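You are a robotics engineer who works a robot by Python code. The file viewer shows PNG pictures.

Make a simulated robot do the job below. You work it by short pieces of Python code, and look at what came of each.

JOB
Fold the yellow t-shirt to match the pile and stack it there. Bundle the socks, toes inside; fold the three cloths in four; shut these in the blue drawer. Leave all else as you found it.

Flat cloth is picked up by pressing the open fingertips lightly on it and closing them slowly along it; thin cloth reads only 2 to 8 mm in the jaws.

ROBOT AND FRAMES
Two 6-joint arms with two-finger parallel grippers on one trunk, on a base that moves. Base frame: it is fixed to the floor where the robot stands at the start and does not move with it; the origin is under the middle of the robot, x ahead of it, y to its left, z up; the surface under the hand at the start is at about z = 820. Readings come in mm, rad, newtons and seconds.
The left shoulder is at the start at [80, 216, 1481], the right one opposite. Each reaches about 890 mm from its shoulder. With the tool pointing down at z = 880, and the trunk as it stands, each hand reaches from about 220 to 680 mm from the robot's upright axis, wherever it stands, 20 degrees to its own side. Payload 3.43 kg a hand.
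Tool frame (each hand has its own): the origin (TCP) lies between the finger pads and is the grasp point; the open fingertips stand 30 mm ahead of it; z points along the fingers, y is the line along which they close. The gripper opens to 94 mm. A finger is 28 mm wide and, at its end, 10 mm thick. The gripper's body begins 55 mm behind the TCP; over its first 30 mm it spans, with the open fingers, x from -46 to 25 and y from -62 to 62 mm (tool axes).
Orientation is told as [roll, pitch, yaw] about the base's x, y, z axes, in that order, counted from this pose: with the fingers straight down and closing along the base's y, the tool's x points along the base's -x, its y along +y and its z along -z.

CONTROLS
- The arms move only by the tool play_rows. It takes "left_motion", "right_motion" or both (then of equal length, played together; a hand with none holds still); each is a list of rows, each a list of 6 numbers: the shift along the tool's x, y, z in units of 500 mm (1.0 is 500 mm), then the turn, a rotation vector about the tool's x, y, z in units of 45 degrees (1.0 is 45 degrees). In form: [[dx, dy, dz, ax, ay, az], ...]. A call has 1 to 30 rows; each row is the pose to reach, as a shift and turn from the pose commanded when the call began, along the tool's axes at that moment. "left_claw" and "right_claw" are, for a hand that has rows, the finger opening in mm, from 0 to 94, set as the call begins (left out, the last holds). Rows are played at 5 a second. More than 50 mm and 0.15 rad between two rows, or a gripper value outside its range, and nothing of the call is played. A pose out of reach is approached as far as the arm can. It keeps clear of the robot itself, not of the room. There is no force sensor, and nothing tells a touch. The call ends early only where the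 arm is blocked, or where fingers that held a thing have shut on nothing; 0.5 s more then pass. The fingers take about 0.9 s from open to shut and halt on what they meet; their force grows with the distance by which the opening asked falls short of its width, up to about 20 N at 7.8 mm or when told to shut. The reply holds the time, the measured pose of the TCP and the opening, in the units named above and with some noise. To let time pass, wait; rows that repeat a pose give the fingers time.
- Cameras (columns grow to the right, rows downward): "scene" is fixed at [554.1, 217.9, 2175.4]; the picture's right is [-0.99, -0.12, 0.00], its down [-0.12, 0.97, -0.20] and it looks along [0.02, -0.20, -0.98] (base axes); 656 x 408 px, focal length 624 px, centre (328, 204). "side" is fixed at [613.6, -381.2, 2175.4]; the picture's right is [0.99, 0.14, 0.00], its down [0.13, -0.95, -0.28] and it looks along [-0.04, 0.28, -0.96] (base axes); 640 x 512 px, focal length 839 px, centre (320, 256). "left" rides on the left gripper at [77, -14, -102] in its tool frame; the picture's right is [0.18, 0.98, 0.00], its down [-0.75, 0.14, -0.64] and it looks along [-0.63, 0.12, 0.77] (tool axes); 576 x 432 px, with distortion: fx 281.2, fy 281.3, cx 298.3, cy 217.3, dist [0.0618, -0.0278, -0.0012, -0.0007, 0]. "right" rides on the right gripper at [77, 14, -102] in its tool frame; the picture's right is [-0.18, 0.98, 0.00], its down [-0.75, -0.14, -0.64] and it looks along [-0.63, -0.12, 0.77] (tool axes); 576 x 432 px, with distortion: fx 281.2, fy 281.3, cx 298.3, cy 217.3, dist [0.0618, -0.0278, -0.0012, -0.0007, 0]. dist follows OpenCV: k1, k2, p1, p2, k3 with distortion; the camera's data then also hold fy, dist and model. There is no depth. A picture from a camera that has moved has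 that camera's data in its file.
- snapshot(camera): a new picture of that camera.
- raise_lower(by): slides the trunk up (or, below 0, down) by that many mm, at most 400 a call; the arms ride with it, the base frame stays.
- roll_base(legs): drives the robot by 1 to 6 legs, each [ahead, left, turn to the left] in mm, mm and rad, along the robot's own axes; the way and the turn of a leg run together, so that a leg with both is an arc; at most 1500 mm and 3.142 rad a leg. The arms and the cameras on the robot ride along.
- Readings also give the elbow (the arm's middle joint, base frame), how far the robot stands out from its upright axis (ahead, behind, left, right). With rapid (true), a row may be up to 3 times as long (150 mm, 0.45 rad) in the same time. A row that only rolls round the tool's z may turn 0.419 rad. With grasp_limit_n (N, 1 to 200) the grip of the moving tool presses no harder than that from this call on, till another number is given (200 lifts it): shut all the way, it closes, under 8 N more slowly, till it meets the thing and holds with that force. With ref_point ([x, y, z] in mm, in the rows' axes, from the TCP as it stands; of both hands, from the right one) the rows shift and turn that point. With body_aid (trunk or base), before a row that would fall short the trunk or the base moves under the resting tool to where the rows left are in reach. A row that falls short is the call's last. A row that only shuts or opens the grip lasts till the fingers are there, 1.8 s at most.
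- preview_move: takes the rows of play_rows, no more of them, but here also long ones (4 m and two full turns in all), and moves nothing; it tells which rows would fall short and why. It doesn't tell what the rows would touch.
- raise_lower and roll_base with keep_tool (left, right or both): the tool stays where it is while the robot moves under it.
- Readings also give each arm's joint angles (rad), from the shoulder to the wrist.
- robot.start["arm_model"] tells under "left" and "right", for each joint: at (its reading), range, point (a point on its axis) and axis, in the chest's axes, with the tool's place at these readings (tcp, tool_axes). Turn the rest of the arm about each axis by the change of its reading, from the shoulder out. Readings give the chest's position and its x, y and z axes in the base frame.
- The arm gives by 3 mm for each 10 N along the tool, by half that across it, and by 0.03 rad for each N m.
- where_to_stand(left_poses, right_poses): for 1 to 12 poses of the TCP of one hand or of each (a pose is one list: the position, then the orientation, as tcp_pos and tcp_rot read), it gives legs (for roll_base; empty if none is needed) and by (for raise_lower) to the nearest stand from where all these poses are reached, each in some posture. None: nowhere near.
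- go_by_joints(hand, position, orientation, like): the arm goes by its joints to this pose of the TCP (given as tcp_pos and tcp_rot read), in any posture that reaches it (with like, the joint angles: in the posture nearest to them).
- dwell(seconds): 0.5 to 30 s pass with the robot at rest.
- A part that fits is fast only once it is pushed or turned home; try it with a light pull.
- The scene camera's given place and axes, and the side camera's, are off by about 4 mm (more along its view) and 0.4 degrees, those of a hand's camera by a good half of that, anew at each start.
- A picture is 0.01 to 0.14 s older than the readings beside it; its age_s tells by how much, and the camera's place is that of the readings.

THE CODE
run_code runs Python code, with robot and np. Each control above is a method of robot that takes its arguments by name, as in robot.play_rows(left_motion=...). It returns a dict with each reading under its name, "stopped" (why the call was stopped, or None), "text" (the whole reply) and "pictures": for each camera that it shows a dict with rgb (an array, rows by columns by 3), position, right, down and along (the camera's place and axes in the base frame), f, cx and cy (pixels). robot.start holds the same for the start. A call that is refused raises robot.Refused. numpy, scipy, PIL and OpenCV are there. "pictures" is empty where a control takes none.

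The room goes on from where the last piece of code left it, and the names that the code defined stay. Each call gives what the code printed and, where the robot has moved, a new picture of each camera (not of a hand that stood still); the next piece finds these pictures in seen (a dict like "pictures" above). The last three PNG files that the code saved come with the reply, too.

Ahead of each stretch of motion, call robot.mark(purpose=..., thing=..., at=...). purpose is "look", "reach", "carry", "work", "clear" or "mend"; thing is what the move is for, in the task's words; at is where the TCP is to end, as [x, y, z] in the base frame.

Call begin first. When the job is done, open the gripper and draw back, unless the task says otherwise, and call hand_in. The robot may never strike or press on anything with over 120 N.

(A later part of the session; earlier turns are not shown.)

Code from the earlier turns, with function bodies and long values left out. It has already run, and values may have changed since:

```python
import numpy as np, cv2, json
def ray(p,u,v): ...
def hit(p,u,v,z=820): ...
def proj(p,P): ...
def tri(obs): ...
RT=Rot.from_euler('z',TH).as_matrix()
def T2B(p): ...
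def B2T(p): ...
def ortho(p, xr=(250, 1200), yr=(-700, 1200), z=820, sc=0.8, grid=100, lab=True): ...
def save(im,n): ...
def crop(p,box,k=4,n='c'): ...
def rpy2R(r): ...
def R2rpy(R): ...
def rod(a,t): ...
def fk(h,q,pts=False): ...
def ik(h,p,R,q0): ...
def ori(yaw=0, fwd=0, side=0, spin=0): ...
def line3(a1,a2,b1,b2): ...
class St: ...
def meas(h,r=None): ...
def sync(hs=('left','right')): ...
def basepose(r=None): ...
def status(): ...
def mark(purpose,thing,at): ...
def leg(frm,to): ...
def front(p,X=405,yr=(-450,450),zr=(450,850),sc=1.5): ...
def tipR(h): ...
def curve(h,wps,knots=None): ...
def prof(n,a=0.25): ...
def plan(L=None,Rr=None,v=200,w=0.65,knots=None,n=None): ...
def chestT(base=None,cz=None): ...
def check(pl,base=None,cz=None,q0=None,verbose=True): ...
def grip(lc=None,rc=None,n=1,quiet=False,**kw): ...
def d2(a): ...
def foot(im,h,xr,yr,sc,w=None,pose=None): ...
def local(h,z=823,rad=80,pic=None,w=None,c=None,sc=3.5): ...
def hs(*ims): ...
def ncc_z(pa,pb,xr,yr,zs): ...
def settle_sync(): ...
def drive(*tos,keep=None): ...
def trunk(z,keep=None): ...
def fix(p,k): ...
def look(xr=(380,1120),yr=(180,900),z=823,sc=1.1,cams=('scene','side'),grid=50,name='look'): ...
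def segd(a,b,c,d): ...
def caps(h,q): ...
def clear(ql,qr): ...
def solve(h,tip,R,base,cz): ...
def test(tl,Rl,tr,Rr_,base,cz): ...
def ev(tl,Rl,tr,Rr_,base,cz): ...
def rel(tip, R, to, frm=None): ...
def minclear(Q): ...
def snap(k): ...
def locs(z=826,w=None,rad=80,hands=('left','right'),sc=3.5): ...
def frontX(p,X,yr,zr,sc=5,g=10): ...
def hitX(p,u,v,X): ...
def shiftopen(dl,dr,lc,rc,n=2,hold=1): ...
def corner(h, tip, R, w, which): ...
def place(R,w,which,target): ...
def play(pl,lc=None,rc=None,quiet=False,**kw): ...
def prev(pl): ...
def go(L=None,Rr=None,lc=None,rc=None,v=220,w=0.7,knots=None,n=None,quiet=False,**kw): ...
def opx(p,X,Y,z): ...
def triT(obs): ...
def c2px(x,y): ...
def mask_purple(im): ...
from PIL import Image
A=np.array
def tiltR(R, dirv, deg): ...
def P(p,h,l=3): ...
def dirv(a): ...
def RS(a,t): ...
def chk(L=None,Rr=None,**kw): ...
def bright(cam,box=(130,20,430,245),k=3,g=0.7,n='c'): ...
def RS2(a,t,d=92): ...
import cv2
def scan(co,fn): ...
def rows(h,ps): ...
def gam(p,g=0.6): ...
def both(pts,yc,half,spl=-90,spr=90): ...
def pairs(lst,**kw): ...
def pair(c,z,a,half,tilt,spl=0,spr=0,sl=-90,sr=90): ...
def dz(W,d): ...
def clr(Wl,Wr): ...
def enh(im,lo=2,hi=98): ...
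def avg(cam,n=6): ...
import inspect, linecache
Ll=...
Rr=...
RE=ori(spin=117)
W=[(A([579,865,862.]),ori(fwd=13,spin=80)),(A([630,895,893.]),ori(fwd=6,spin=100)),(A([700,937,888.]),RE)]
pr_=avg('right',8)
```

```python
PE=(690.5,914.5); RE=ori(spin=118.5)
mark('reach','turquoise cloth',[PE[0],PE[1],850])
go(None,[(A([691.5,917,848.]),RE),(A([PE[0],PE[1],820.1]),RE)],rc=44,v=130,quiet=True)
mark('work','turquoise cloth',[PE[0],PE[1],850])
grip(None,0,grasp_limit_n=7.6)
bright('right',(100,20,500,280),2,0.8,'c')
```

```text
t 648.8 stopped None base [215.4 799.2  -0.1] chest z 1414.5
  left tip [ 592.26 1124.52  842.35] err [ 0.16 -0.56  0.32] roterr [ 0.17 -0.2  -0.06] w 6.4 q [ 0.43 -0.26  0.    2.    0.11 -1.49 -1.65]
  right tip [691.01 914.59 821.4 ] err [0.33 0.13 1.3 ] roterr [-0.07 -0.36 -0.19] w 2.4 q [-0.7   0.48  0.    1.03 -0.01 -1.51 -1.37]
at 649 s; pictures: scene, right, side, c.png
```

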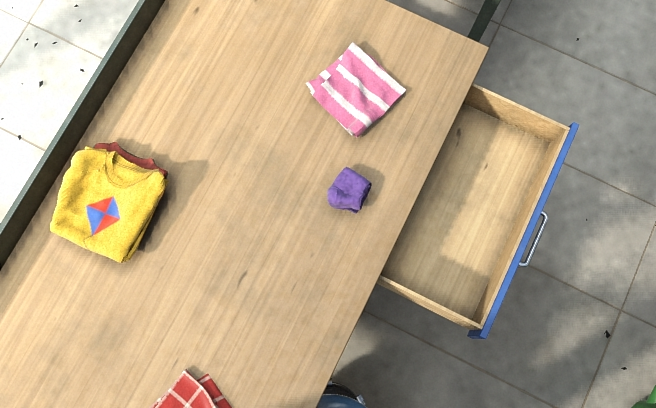

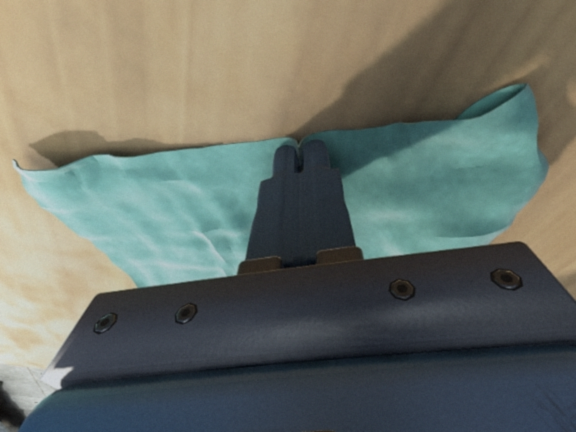

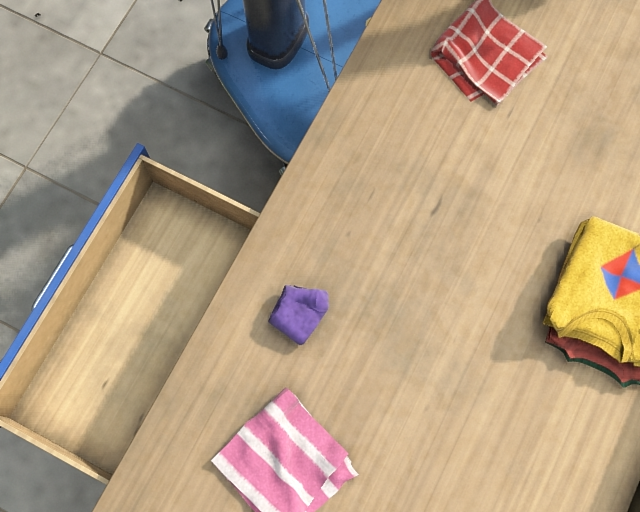

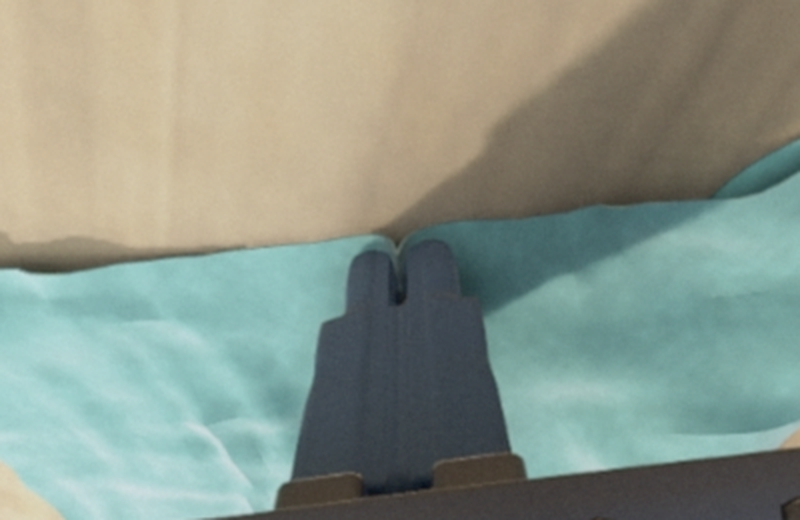

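```python
ks=sorted([k for k in linecache.cache if k.startswith('code')],key=lambda s:int(''.join(c for c in s if c.isdigit()) or 0))
up=[((646,1021),880,26,121,4,1,1),((665,1026),950,31,129,10,4,4),((698,1035),998,42,132,18,7,6),((731,1045),1006,54,133,23,9,8)]
L,Rr=pairs(up); L=[(t+A([0,0,d_]),R) for (t,R),d_ in zip(L,(-2,-14,-19,-19))]
assert chk(L,Rr,v=160)
mark('work','turquoise cloth',Rr[-1][0])
go(L,Rr,lc=0,rc=0,v=160,grasp_limit_n=200)
bright('left',box=(150,0,400,260),k=3,g=0.7,n='c1'); bright('right',box=(230,0,480,260),k=3,g=0.7,n='c2')
```

```text
left n 11 maxerr 0.0 bad [] 
   qmin [ 0.23 -0.25  0.    2.   -0.14 -1.88 -1.62] qmax [ 0.43 -0.14  0.    2.36  0.09 -1.54 -0.94] maxstep 0.14
right n 11 maxerr 0.0 bad [] 
   qmin [-0.7   0.43  0.    1.06  0.   -1.74 -2.  ] qmax [-0.51  0.76  0.    1.46  0.29 -1.51 -1.35] maxstep 0.13
True (0, (np.float64(148.55164386284974), 'body', 'body'))
t 651.5 stopped None base [215.4 799.2  -0.1] chest z 1414.5
  left tip [ 623.45 1123.14  987.4 ] err [ 0.12 -0.04  0.42] roterr [ 0.09  0.19 -0.18] w 6.4 q [ 0.22 -0.18  0.    2.36 -0.14 -1.77 -0.94]
  right tip [ 838.65  966.76 1005.61] err [ 0.04  0.03 -0.35] roterr [-0.19  0.02 -0.11] w 2.4 q [-0.51  0.76  0.    1.06  0.29 -1.51 -2.  ]
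at 652 s; pictures: scene, right, left, side, c1.png, c2.png
```

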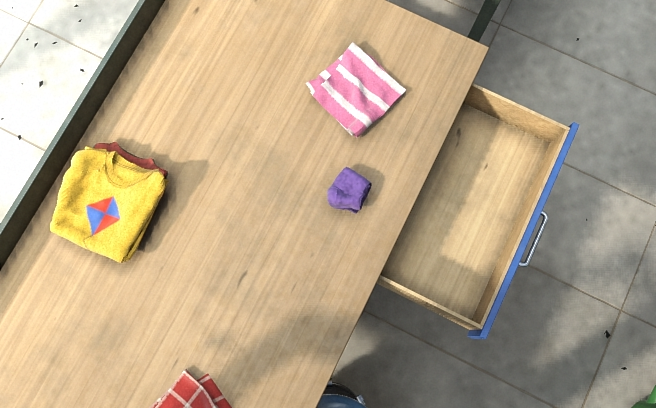

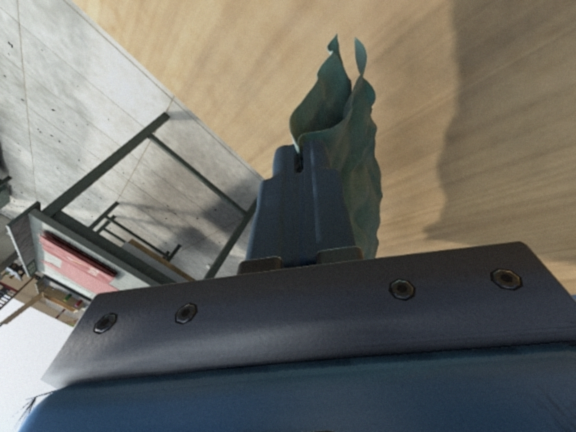

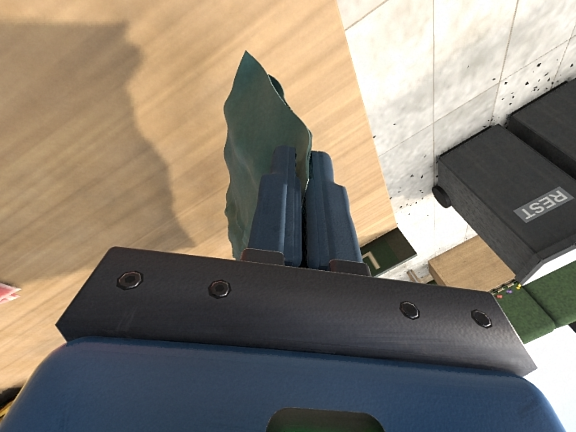

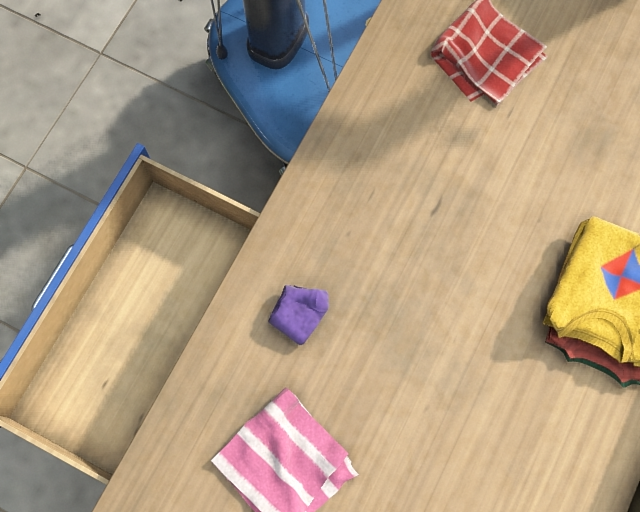

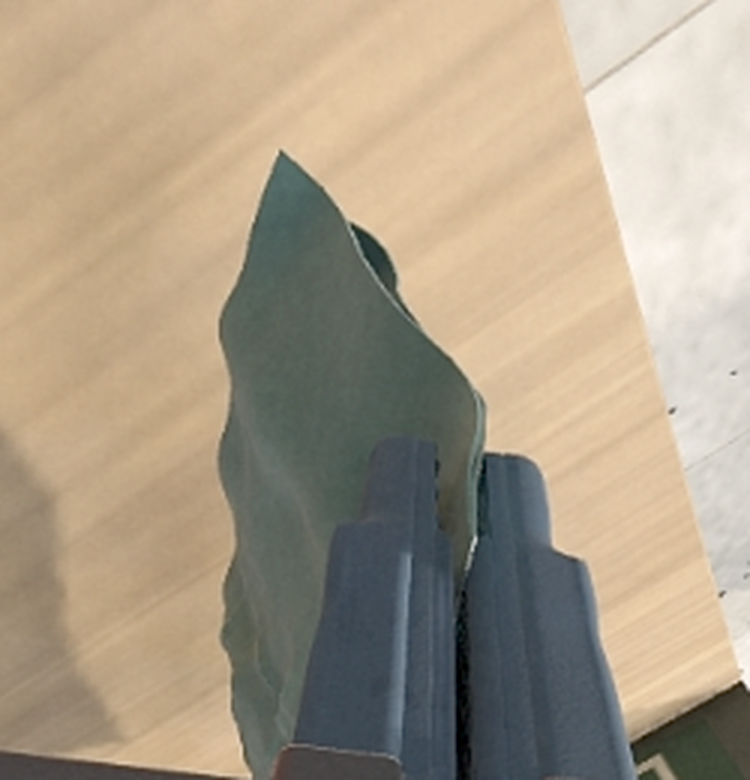

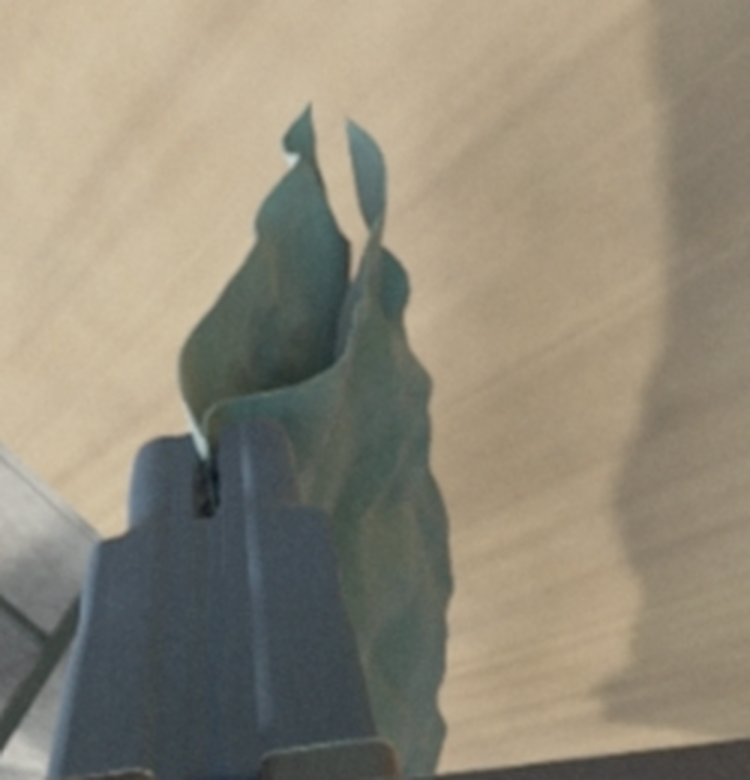

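```python
dn=[((746,1066),980,54,133,25,9,8),((738,1055),960,54,133,27,9,8),((692,991),926,54,133,26,8,7),((651,935),868,54,133,23,7,6),((625,900),833,54,133,21,6,6)]
L,Rr=pairs(dn); L=[(t+A([0,0,d_]),R) for (t,R),d_ in zip(L,(-19,-19,-17,-10,-1))]
assert chk(L,Rr,v=120)
mark('work','turquoise cloth',Rr[-1][0])
go(L,Rr,v=120)
save(hs(snap('left')['rgb'],snap('right')['rgb']),'h')
locs(z=824,rad=190,sc=1.6)
```

```text
left n 16 maxerr 0.0 bad [] 
   qmin [-0.53 -0.5   0.    2.1  -0.35 -1.74 -0.98] qmax [ 0.27 -0.17  0.    2.34 -0.13 -1.43 -0.1 ] maxstep 0.09
right n 16 maxerr 0.0 bad [] 
   qmin [-0.53  0.23  0.    0.86  0.29 -1.47 -2.19] qmax [-0.37  0.82  0.    1.4   0.33 -1.31 -2.01] maxstep 0.10
True (15, (np.float64(170.2930049069916), 'wrist', 'fore'))
t 656.5 stopped None base [215.4 799.2  -0.1] chest z 1414.5
  left tip [517.78 977.97 832.01] err [ 0.27 -0.31 -0.05] roterr [ 0.24 -0.21 -0.04] w 6.4 q [-0.54 -0.49  0.    2.09 -0.36 -1.46 -0.1 ]
  right tip [732.7  821.19 832.89] err [ 0.11 -0.75 -0.15] roterr [ 0.21 -0.06  0.15] w 2.4 q [-0.36  0.23  0.    1.4   0.3  -1.38 -2.2 ]
at 656 s; pictures: scene, right, left, side, h.png, loc.png
```

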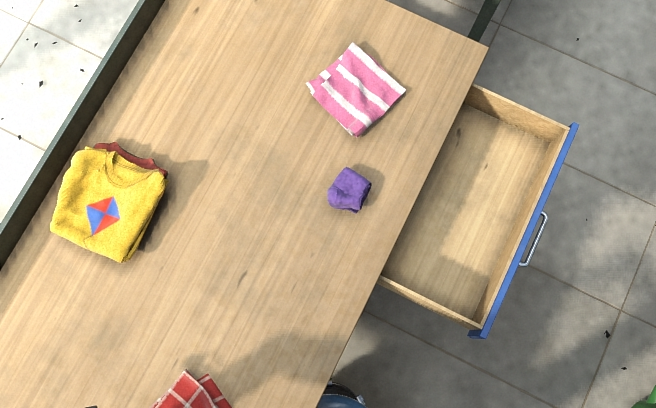

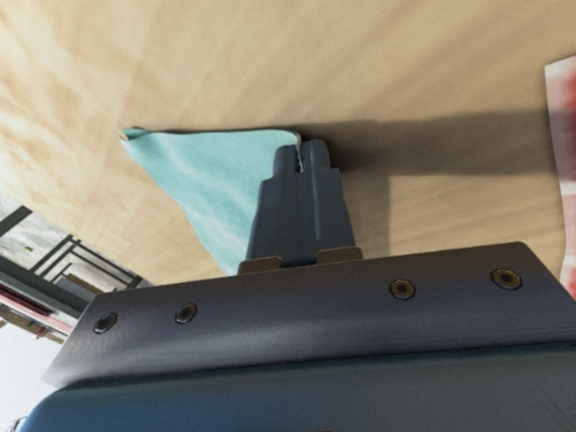

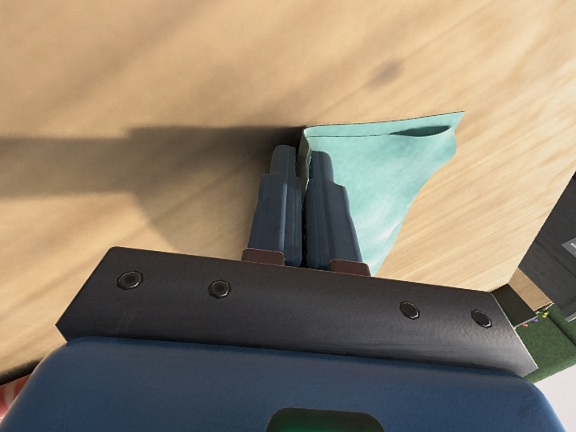

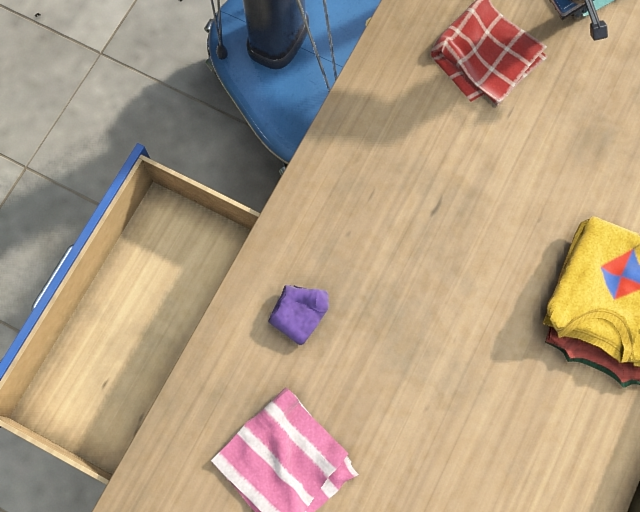

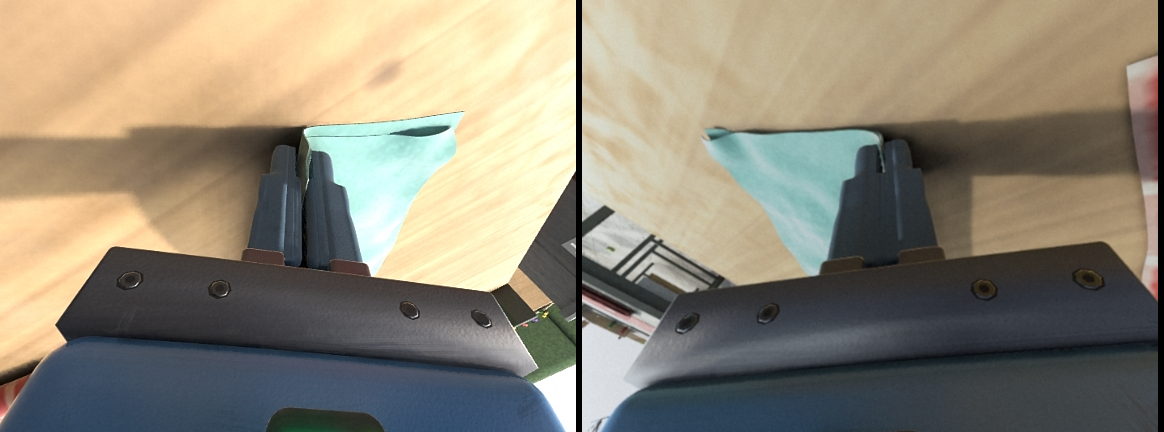

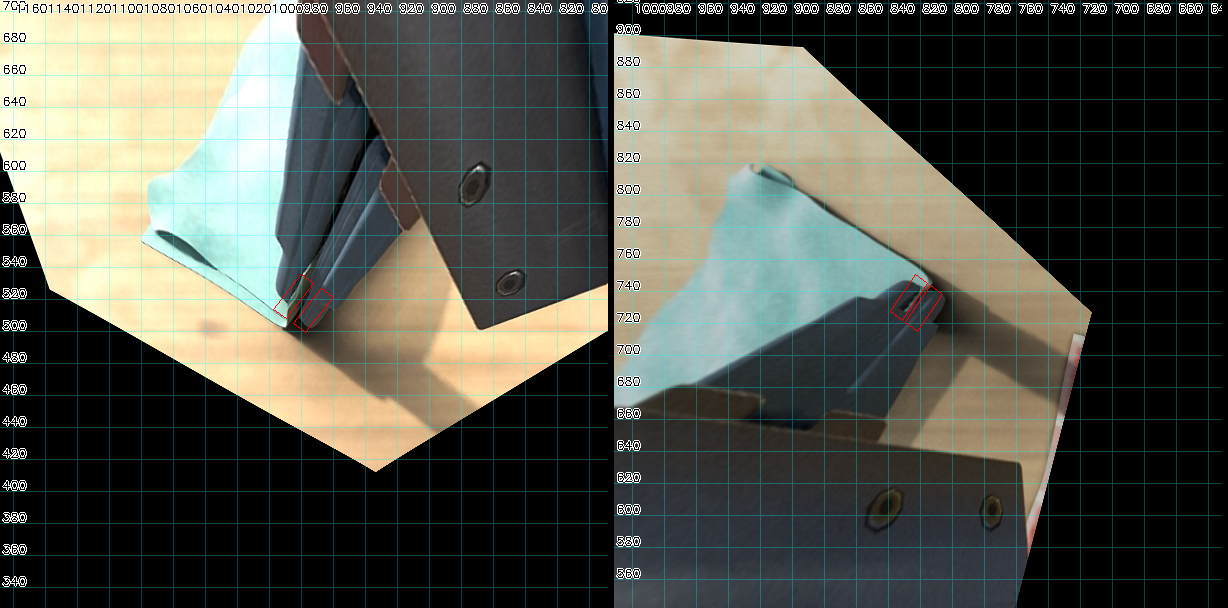

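```python
status()
p=avg('left',5); q=dict(p); q['rgb']=np.clip((p['rgb']/255)**1.8*255,0,255).astype(np.uint8); crop(q,(280,90,490,270),5,'c1')
p=avg('right',5); q=dict(p); q['rgb']=np.clip((p['rgb']/255)**1.3*255,0,255).astype(np.uint8); crop(q,(105,105,325,280),5,'c2')
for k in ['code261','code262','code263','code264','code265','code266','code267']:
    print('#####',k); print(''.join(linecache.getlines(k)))
```

```text
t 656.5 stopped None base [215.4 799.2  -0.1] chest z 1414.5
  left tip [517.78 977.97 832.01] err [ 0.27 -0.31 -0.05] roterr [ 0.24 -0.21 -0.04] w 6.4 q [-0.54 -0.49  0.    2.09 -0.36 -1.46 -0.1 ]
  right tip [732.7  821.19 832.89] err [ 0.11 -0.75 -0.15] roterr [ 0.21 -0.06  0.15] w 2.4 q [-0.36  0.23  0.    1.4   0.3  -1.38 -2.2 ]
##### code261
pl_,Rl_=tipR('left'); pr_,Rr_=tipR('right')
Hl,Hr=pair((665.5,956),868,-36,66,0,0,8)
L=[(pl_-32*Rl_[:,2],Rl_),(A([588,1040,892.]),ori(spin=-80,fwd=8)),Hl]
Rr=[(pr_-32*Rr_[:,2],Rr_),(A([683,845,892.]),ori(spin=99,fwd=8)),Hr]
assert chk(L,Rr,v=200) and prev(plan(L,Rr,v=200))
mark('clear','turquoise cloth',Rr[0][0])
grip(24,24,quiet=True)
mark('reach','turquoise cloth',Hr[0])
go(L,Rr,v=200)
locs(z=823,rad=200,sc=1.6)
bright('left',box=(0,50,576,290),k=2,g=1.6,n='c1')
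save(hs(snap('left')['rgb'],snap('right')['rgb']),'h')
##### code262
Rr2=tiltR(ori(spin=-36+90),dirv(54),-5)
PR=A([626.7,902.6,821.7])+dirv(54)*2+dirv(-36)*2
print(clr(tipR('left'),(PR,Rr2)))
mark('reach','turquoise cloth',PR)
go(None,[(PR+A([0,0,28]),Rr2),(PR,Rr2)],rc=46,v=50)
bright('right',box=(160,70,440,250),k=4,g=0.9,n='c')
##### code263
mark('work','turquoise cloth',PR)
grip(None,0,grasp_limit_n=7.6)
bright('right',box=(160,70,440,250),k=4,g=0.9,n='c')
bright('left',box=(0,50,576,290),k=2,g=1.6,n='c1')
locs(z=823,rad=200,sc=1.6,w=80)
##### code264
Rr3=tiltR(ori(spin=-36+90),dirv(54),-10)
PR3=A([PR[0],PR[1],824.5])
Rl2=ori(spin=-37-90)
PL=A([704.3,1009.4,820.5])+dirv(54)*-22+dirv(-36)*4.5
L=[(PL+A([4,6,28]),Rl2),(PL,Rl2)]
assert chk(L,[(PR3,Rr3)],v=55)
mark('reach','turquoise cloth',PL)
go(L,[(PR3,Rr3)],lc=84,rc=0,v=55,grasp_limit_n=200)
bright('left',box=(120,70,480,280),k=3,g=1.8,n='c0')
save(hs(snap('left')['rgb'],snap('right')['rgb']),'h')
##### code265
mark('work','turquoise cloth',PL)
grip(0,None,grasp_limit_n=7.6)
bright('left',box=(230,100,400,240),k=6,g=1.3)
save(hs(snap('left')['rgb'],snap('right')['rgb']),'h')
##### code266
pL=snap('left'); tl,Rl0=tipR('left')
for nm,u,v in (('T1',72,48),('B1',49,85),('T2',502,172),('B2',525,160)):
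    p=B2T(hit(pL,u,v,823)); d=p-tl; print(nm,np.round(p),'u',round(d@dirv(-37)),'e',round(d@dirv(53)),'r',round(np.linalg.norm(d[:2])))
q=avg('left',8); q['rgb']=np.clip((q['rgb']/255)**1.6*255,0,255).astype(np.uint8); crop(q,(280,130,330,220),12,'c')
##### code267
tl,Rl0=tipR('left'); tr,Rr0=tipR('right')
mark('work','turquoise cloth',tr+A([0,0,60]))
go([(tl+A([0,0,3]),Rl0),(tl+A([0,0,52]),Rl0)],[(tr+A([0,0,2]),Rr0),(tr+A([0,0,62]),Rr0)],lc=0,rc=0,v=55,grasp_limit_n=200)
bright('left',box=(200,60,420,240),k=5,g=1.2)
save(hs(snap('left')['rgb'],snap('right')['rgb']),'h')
at 656 s; pictures: c1.png, c2.png
```

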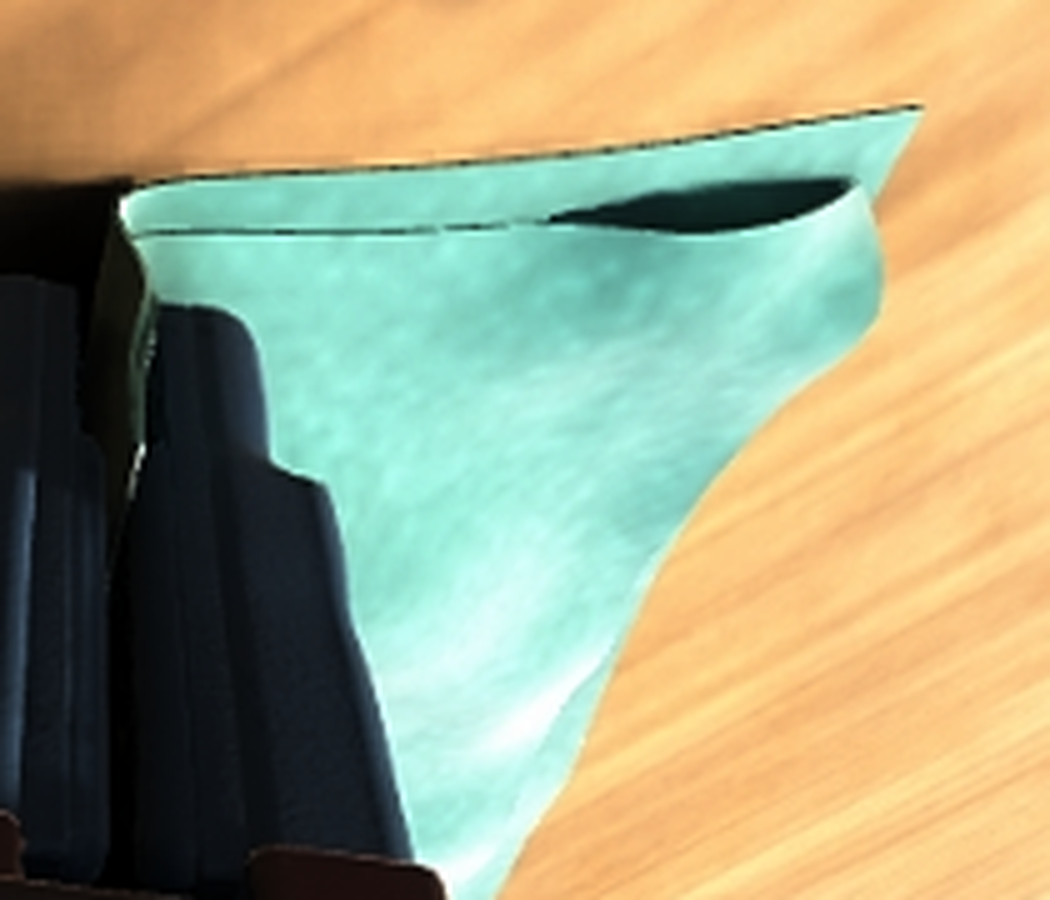

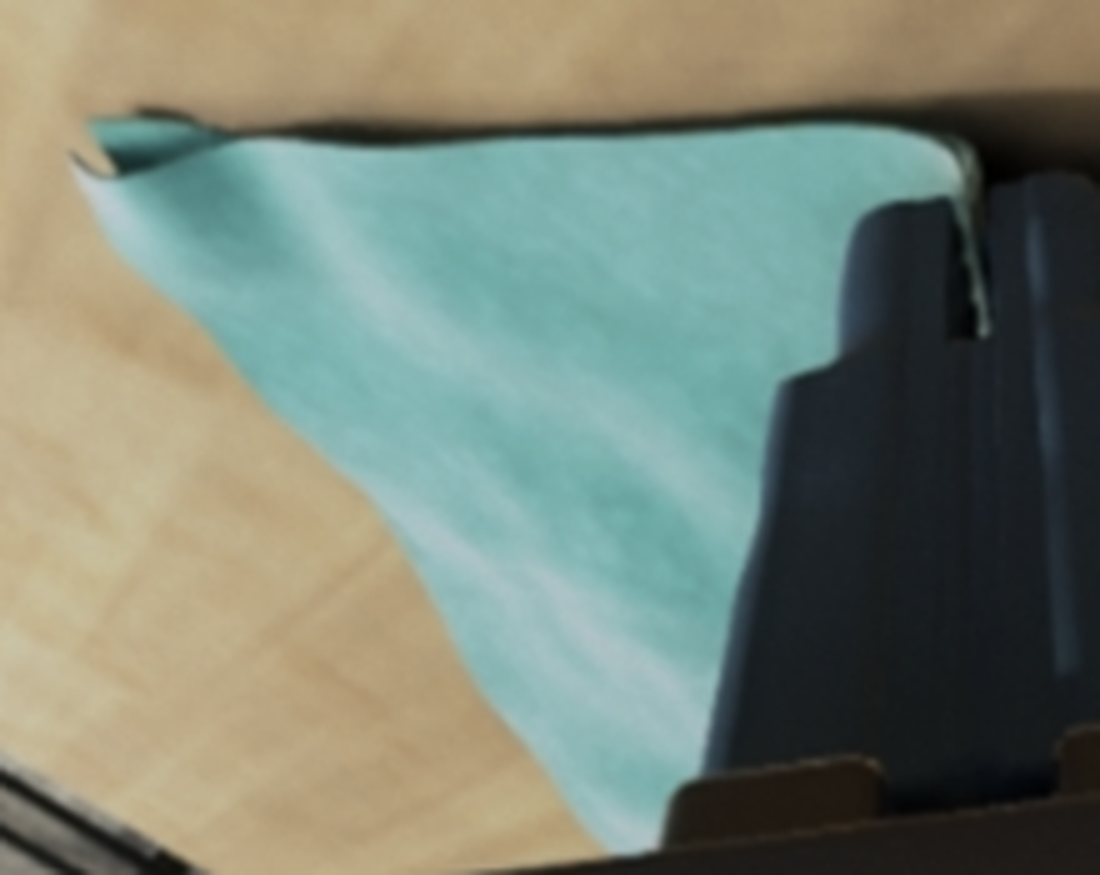

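```python
pl_,Rl_=tipR('left'); pr_,Rr_=tipR('right')
Hl,Hr=pair((665.5,956),868,-36,66,0,0,8)
L=[(pl_-44*Rl_[:,2],Rl_),(A([588,1040,898.]),ori(spin=-80,fwd=8)),Hl]
Rr=[(pr_-36*Rr_[:,2],Rr_),(A([683,845,892.]),ori(spin=99,fwd=8)),Hr]
assert chk(L,Rr,v=200) and prev(plan(L,Rr,v=200))
mark('clear','turquoise cloth',Rr[0][0])
grip(24,24,quiet=True)
mark('reach','turquoise cloth',Hr[0])
go(L,Rr,v=200)
locs(z=823,rad=200,sc=1.6)
bright('left',box=(0,50,576,290),k=2,g=1.6,n='c1')
save(hs(snap('left')['rgb'],snap('right')['rgb']),'h')
```

```text
left n 17 maxerr 0.0 bad [] 
   qmin [-0.6  -0.53  0.    1.66 -0.36 -1.85 -2.19] qmax [ 0.1   0.15  0.    2.3   0.02 -1.49 -0.07] maxstep 0.28
right n 17 maxerr 0.0 bad [] 
   qmin [-0.75  0.19  0.    1.44 -0.07 -1.74 -2.18] qmax [-0.34  0.25  0.    1.65  0.29 -1.42 -0.19] maxstep 0.16
True (16, (np.float64(40.93023208022919), 'fore', 'wrist'))
t 660.8 stopped None base [215.4 799.2  -0.1] chest z 1414.5
  left tip [ 705.19 1009.15  868.5 ] err [ 0.79 -0.24  0.5 ] roterr [-0.01 -0.21 -0.12] w 23.6 q [-0.02  0.16  0.    1.66  0.   -1.81 -2.19]
  right tip [626.62 902.1  866.69] err [-0.01 -0.5  -1.31] roterr [-0.01  0.15 -0.08] w 24.4 q [-0.75  0.21  0.    1.58  0.03 -1.65 -0.19]
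at 661 s; pictures: scene, right, left, side, loc.png, c1.png, h.png
```

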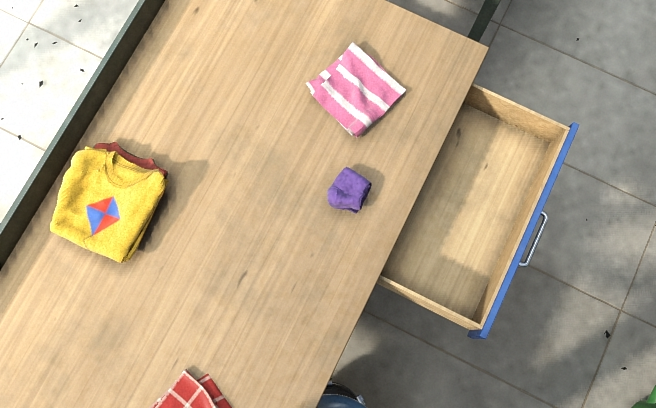

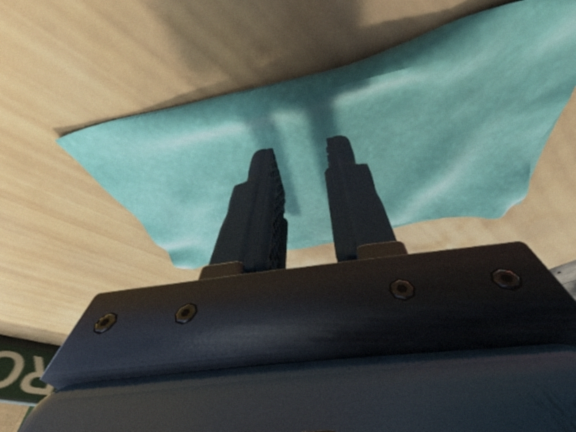

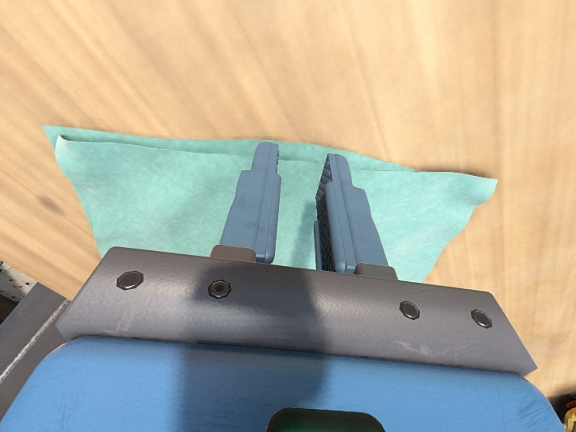

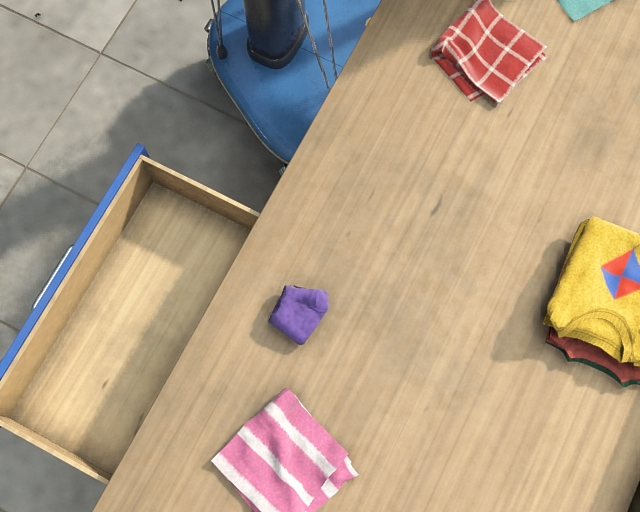

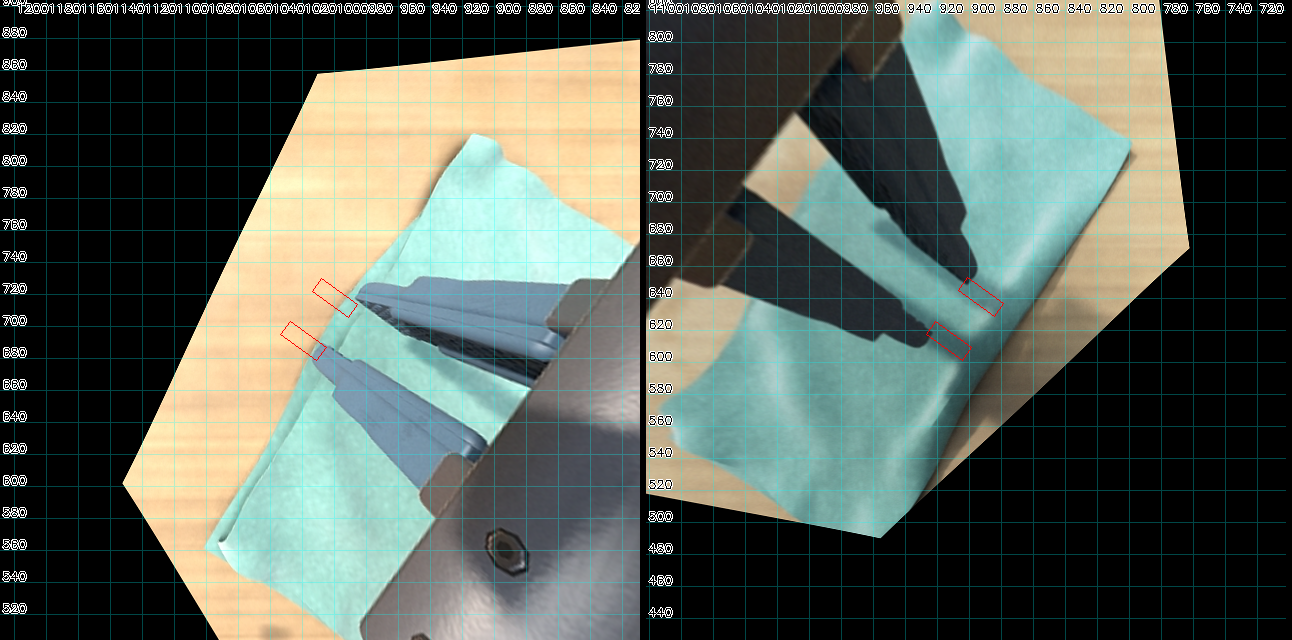

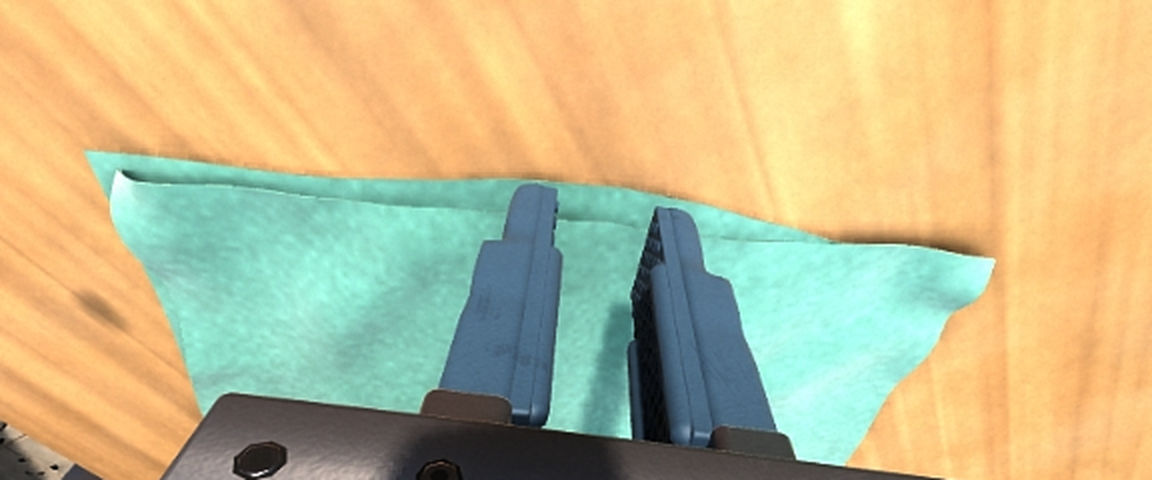

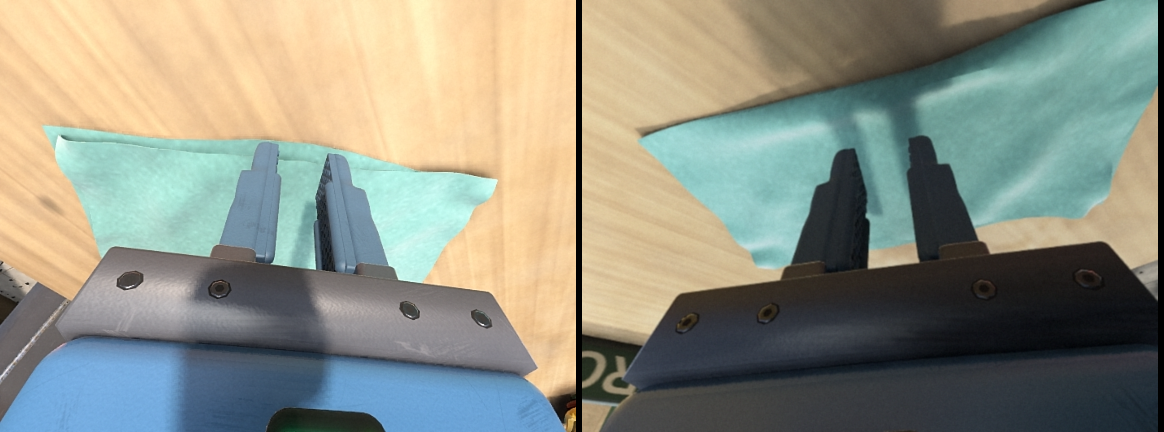

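```python
pL=avg('left',6); pR=avg('right',6)
c0=A([665.5,956,0]); U=dirv(-36); E=dirv(54)
def ue(p): d=A(p)-c0; d[2]=0; return round(float(d@U),1),round(float(d@E),1)
for nm,u,v,z in (('B1',43,125.5,822),('T1',60,135,826),('T2',497,180,830),('Bmid',300,142,824),('Tmid',300,160,825),('Bm-',240,140,823),('Tm-',240,155,824),('Bm+',360,154,823),('Tm+',360,168,824)):
    p=B2T(hit(pL,u,v,z)); print(nm,np.round(p),ue(p))
for nm,u,v,z in (('F2',58,137,826),('fold',250,88,828),('fold',300,76,828),('fold',350,64,828),('fold',520,0,828),('T2',178,268,828),('T1',504,217,826),('side',575,85,824),('side',530,195,824)):
    p=B2T(hit(pR,u,v,z)); print(nm,np.round(p),ue(p))
print(ue(tipR('left')[0]),ue(tipR('right')[0]))
print(triT([(pL,497,180),(pR,178,268)]),triT([(pL,60,135),(pR,504,217)]))
# picture in u,e axes
def orthoUE(p,z,ur=(-200,200),er=(-130,110),sc=3):
    us=np.arange(ur[0],ur[1],1/sc); es=np.arange(er[1],er[0],-1/sc); UU,EE=np.meshgrid(us,es)
    P=c0+UU[...,None]*U+EE[...,None]*E; P[...,2]=z
    uv=proj(p,P@RT.T).astype(np.float32); im=cv2.remap(p['rgb'],uv[...,0],uv[...,1],cv2.INTER_CUBIC); ov=im.copy()
    for x in range(ur[0],ur[1],20):
        c=int((x-ur[0])*sc); cv2.line(ov,(c,0),(c,im.shape[0]),(255,0,0),1)
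    for y in range(int(np.ceil(er[0]/20)*20),er[1],20):
        r=int((er[1]-y)*sc); cv2.line(ov,(0,r),(im.shape[1],r),(255,0,0),1)
    im=cv2.addWeighted(im,0.8,ov,0.2,0)
    for x in range(ur[0],ur[1],20): cv2.putText(im,str(x),(int((x-ur[0])*sc)+2,12),0,0.38,(0,0,0),1)
    for y in range(int(np.ceil(er[0]/20)*20),er[1],20): cv2.putText(im,str(y),(2,int((er[1]-y)*sc)-2),0,0.38,(0,0,0),1)
    return im
q=dict(pL); q['rgb']=np.clip((pL['rgb']/255)**1.7*255,0,255).astype(np.uint8)
save(orthoUE(q,824),'a'); save(orthoUE(pR,826),'b')
```

```text
B1 [ 561. 1081.  822.] (-158.0, 40.0)
T1 [ 569. 1073.  826.] (-146.8, 37.6)
T2 [817. 920. 830.] (144.3, 59.9)
Bmid [ 704. 1003.  824.] (3.5, 61.1)
Tmid [699. 992. 825.] (5.8, 48.6)
Bm- [ 669. 1021.  823.] (-36.0, 54.6)
Tm- [ 663. 1013.  824.] (-35.3, 44.2)
Bm+ [738. 977. 823.] (46.0, 59.4)
Tm+ [734. 967. 824.] (49.2, 49.5)
F2 [730. 800. 826.] (144.2, -88.3)
fold [624. 867. 828.] (19.2, -96.6)
fold [601. 882. 828.] (-8.9, -97.5)
fold [579. 897. 828.] (-35.6, -98.2)
fold [510. 934. 828.] (-112.6, -109.6)
T2 [820. 921. 828.] (145.3, 62.2)
T1 [ 567. 1092.  826.] (-159.3, 52.2)
side [ 500. 1003.  824.] (-161.6, -59.2)
side [ 544. 1082.  824.] (-172.2, 30.7)
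(-0.0, 66.0) (0.0, -66.0)
(array([817.19, 919.86, 829.84]), array([0.3, 0.3])) (array([ 569.76, 1074.67,  832.83]), array([4.5, 4.5]))
at 661 s; pictures: a.png, b.png
```

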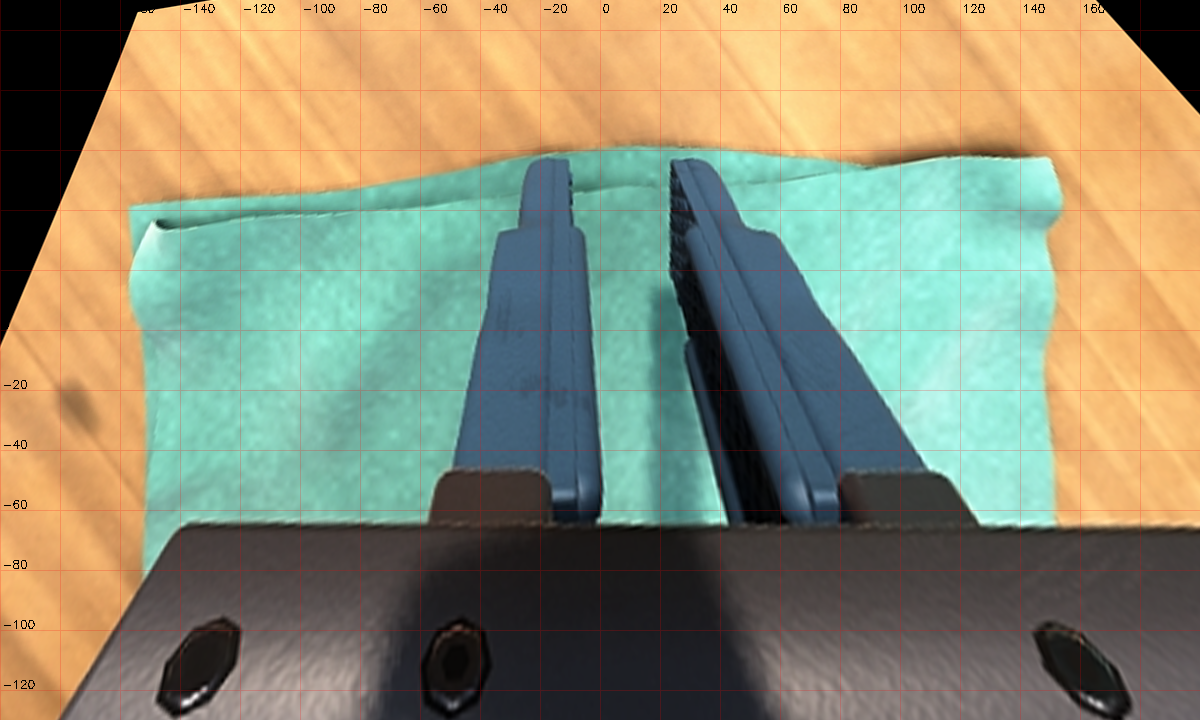

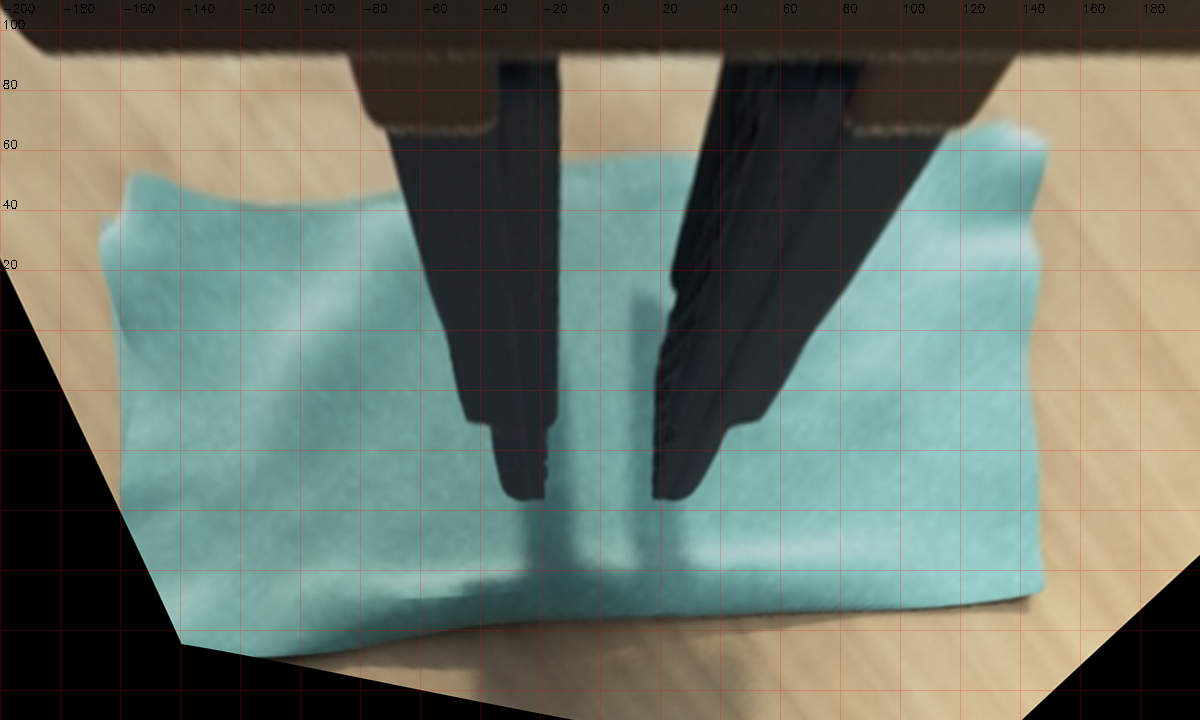

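```python
def PUE(u,e,z): p=c0+U*u+E*e; p[2]=z; return p
Rr2=tiltR(ori(spin=-36+90),dirv(54),-5)
PR=PUE(-2,-79,821.7)
print(PR,clr(tipR('left'),(PR,Rr2)))
mark('reach','turquoise cloth',PR)
go(None,[(PUE(-1.5,-77,846),Rr2),(PR,Rr2)],rc=44,v=55,quiet=True)
r0=snap('right')
mark('work','turquoise cloth',PR)
grip(None,0,grasp_limit_n=7.6)
r1=snap('right')
save(np.array(Image.fromarray(hs(r0['rgb'][70:250,160:440],r1['rgb'][70:250,160:440])).resize((1144,360),Image.LANCZOS)),'c')
pL=avg('left',6); q=dict(pL); q['rgb']=np.clip((pL['rgb']/255)**1.7*255,0,255).astype(np.uint8)
crop(q,(180,100,420,280),5,'c1'); save(orthoUE(q,824),'a')
```

```text
[617.45 893.26 821.7 ] (array([-0.01,  0.15,  0.  ,  1.66,  0.  , -1.81, -2.19]), array([-0.76,  0.2 ,  0.  ,  1.45,  0.02, -1.57, -0.18]), np.float64(0.0), (0, (np.float64(44.40317854482089), 'fore', 'wrist')))
t 665.6 stopped None base [215.4 799.2  -0.1] chest z 1414.5
  left tip [ 704.45 1009.26  868.7 ] err [-0.   -0.09  0.7 ] roterr [-0.08 -0.3  -0.  ] w 23.6 q [-0.01  0.15  0.    1.66  0.   -1.81 -2.18]
  right tip [617.58 893.4  822.62] err [0.16 0.06 0.91] roterr [0.15 0.03 0.03] w 7.2 q [-0.75  0.2   0.    1.46  0.02 -1.57 -0.19]
at 666 s; pictures: scene, right, side, c.png, c1.png, a.png
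```

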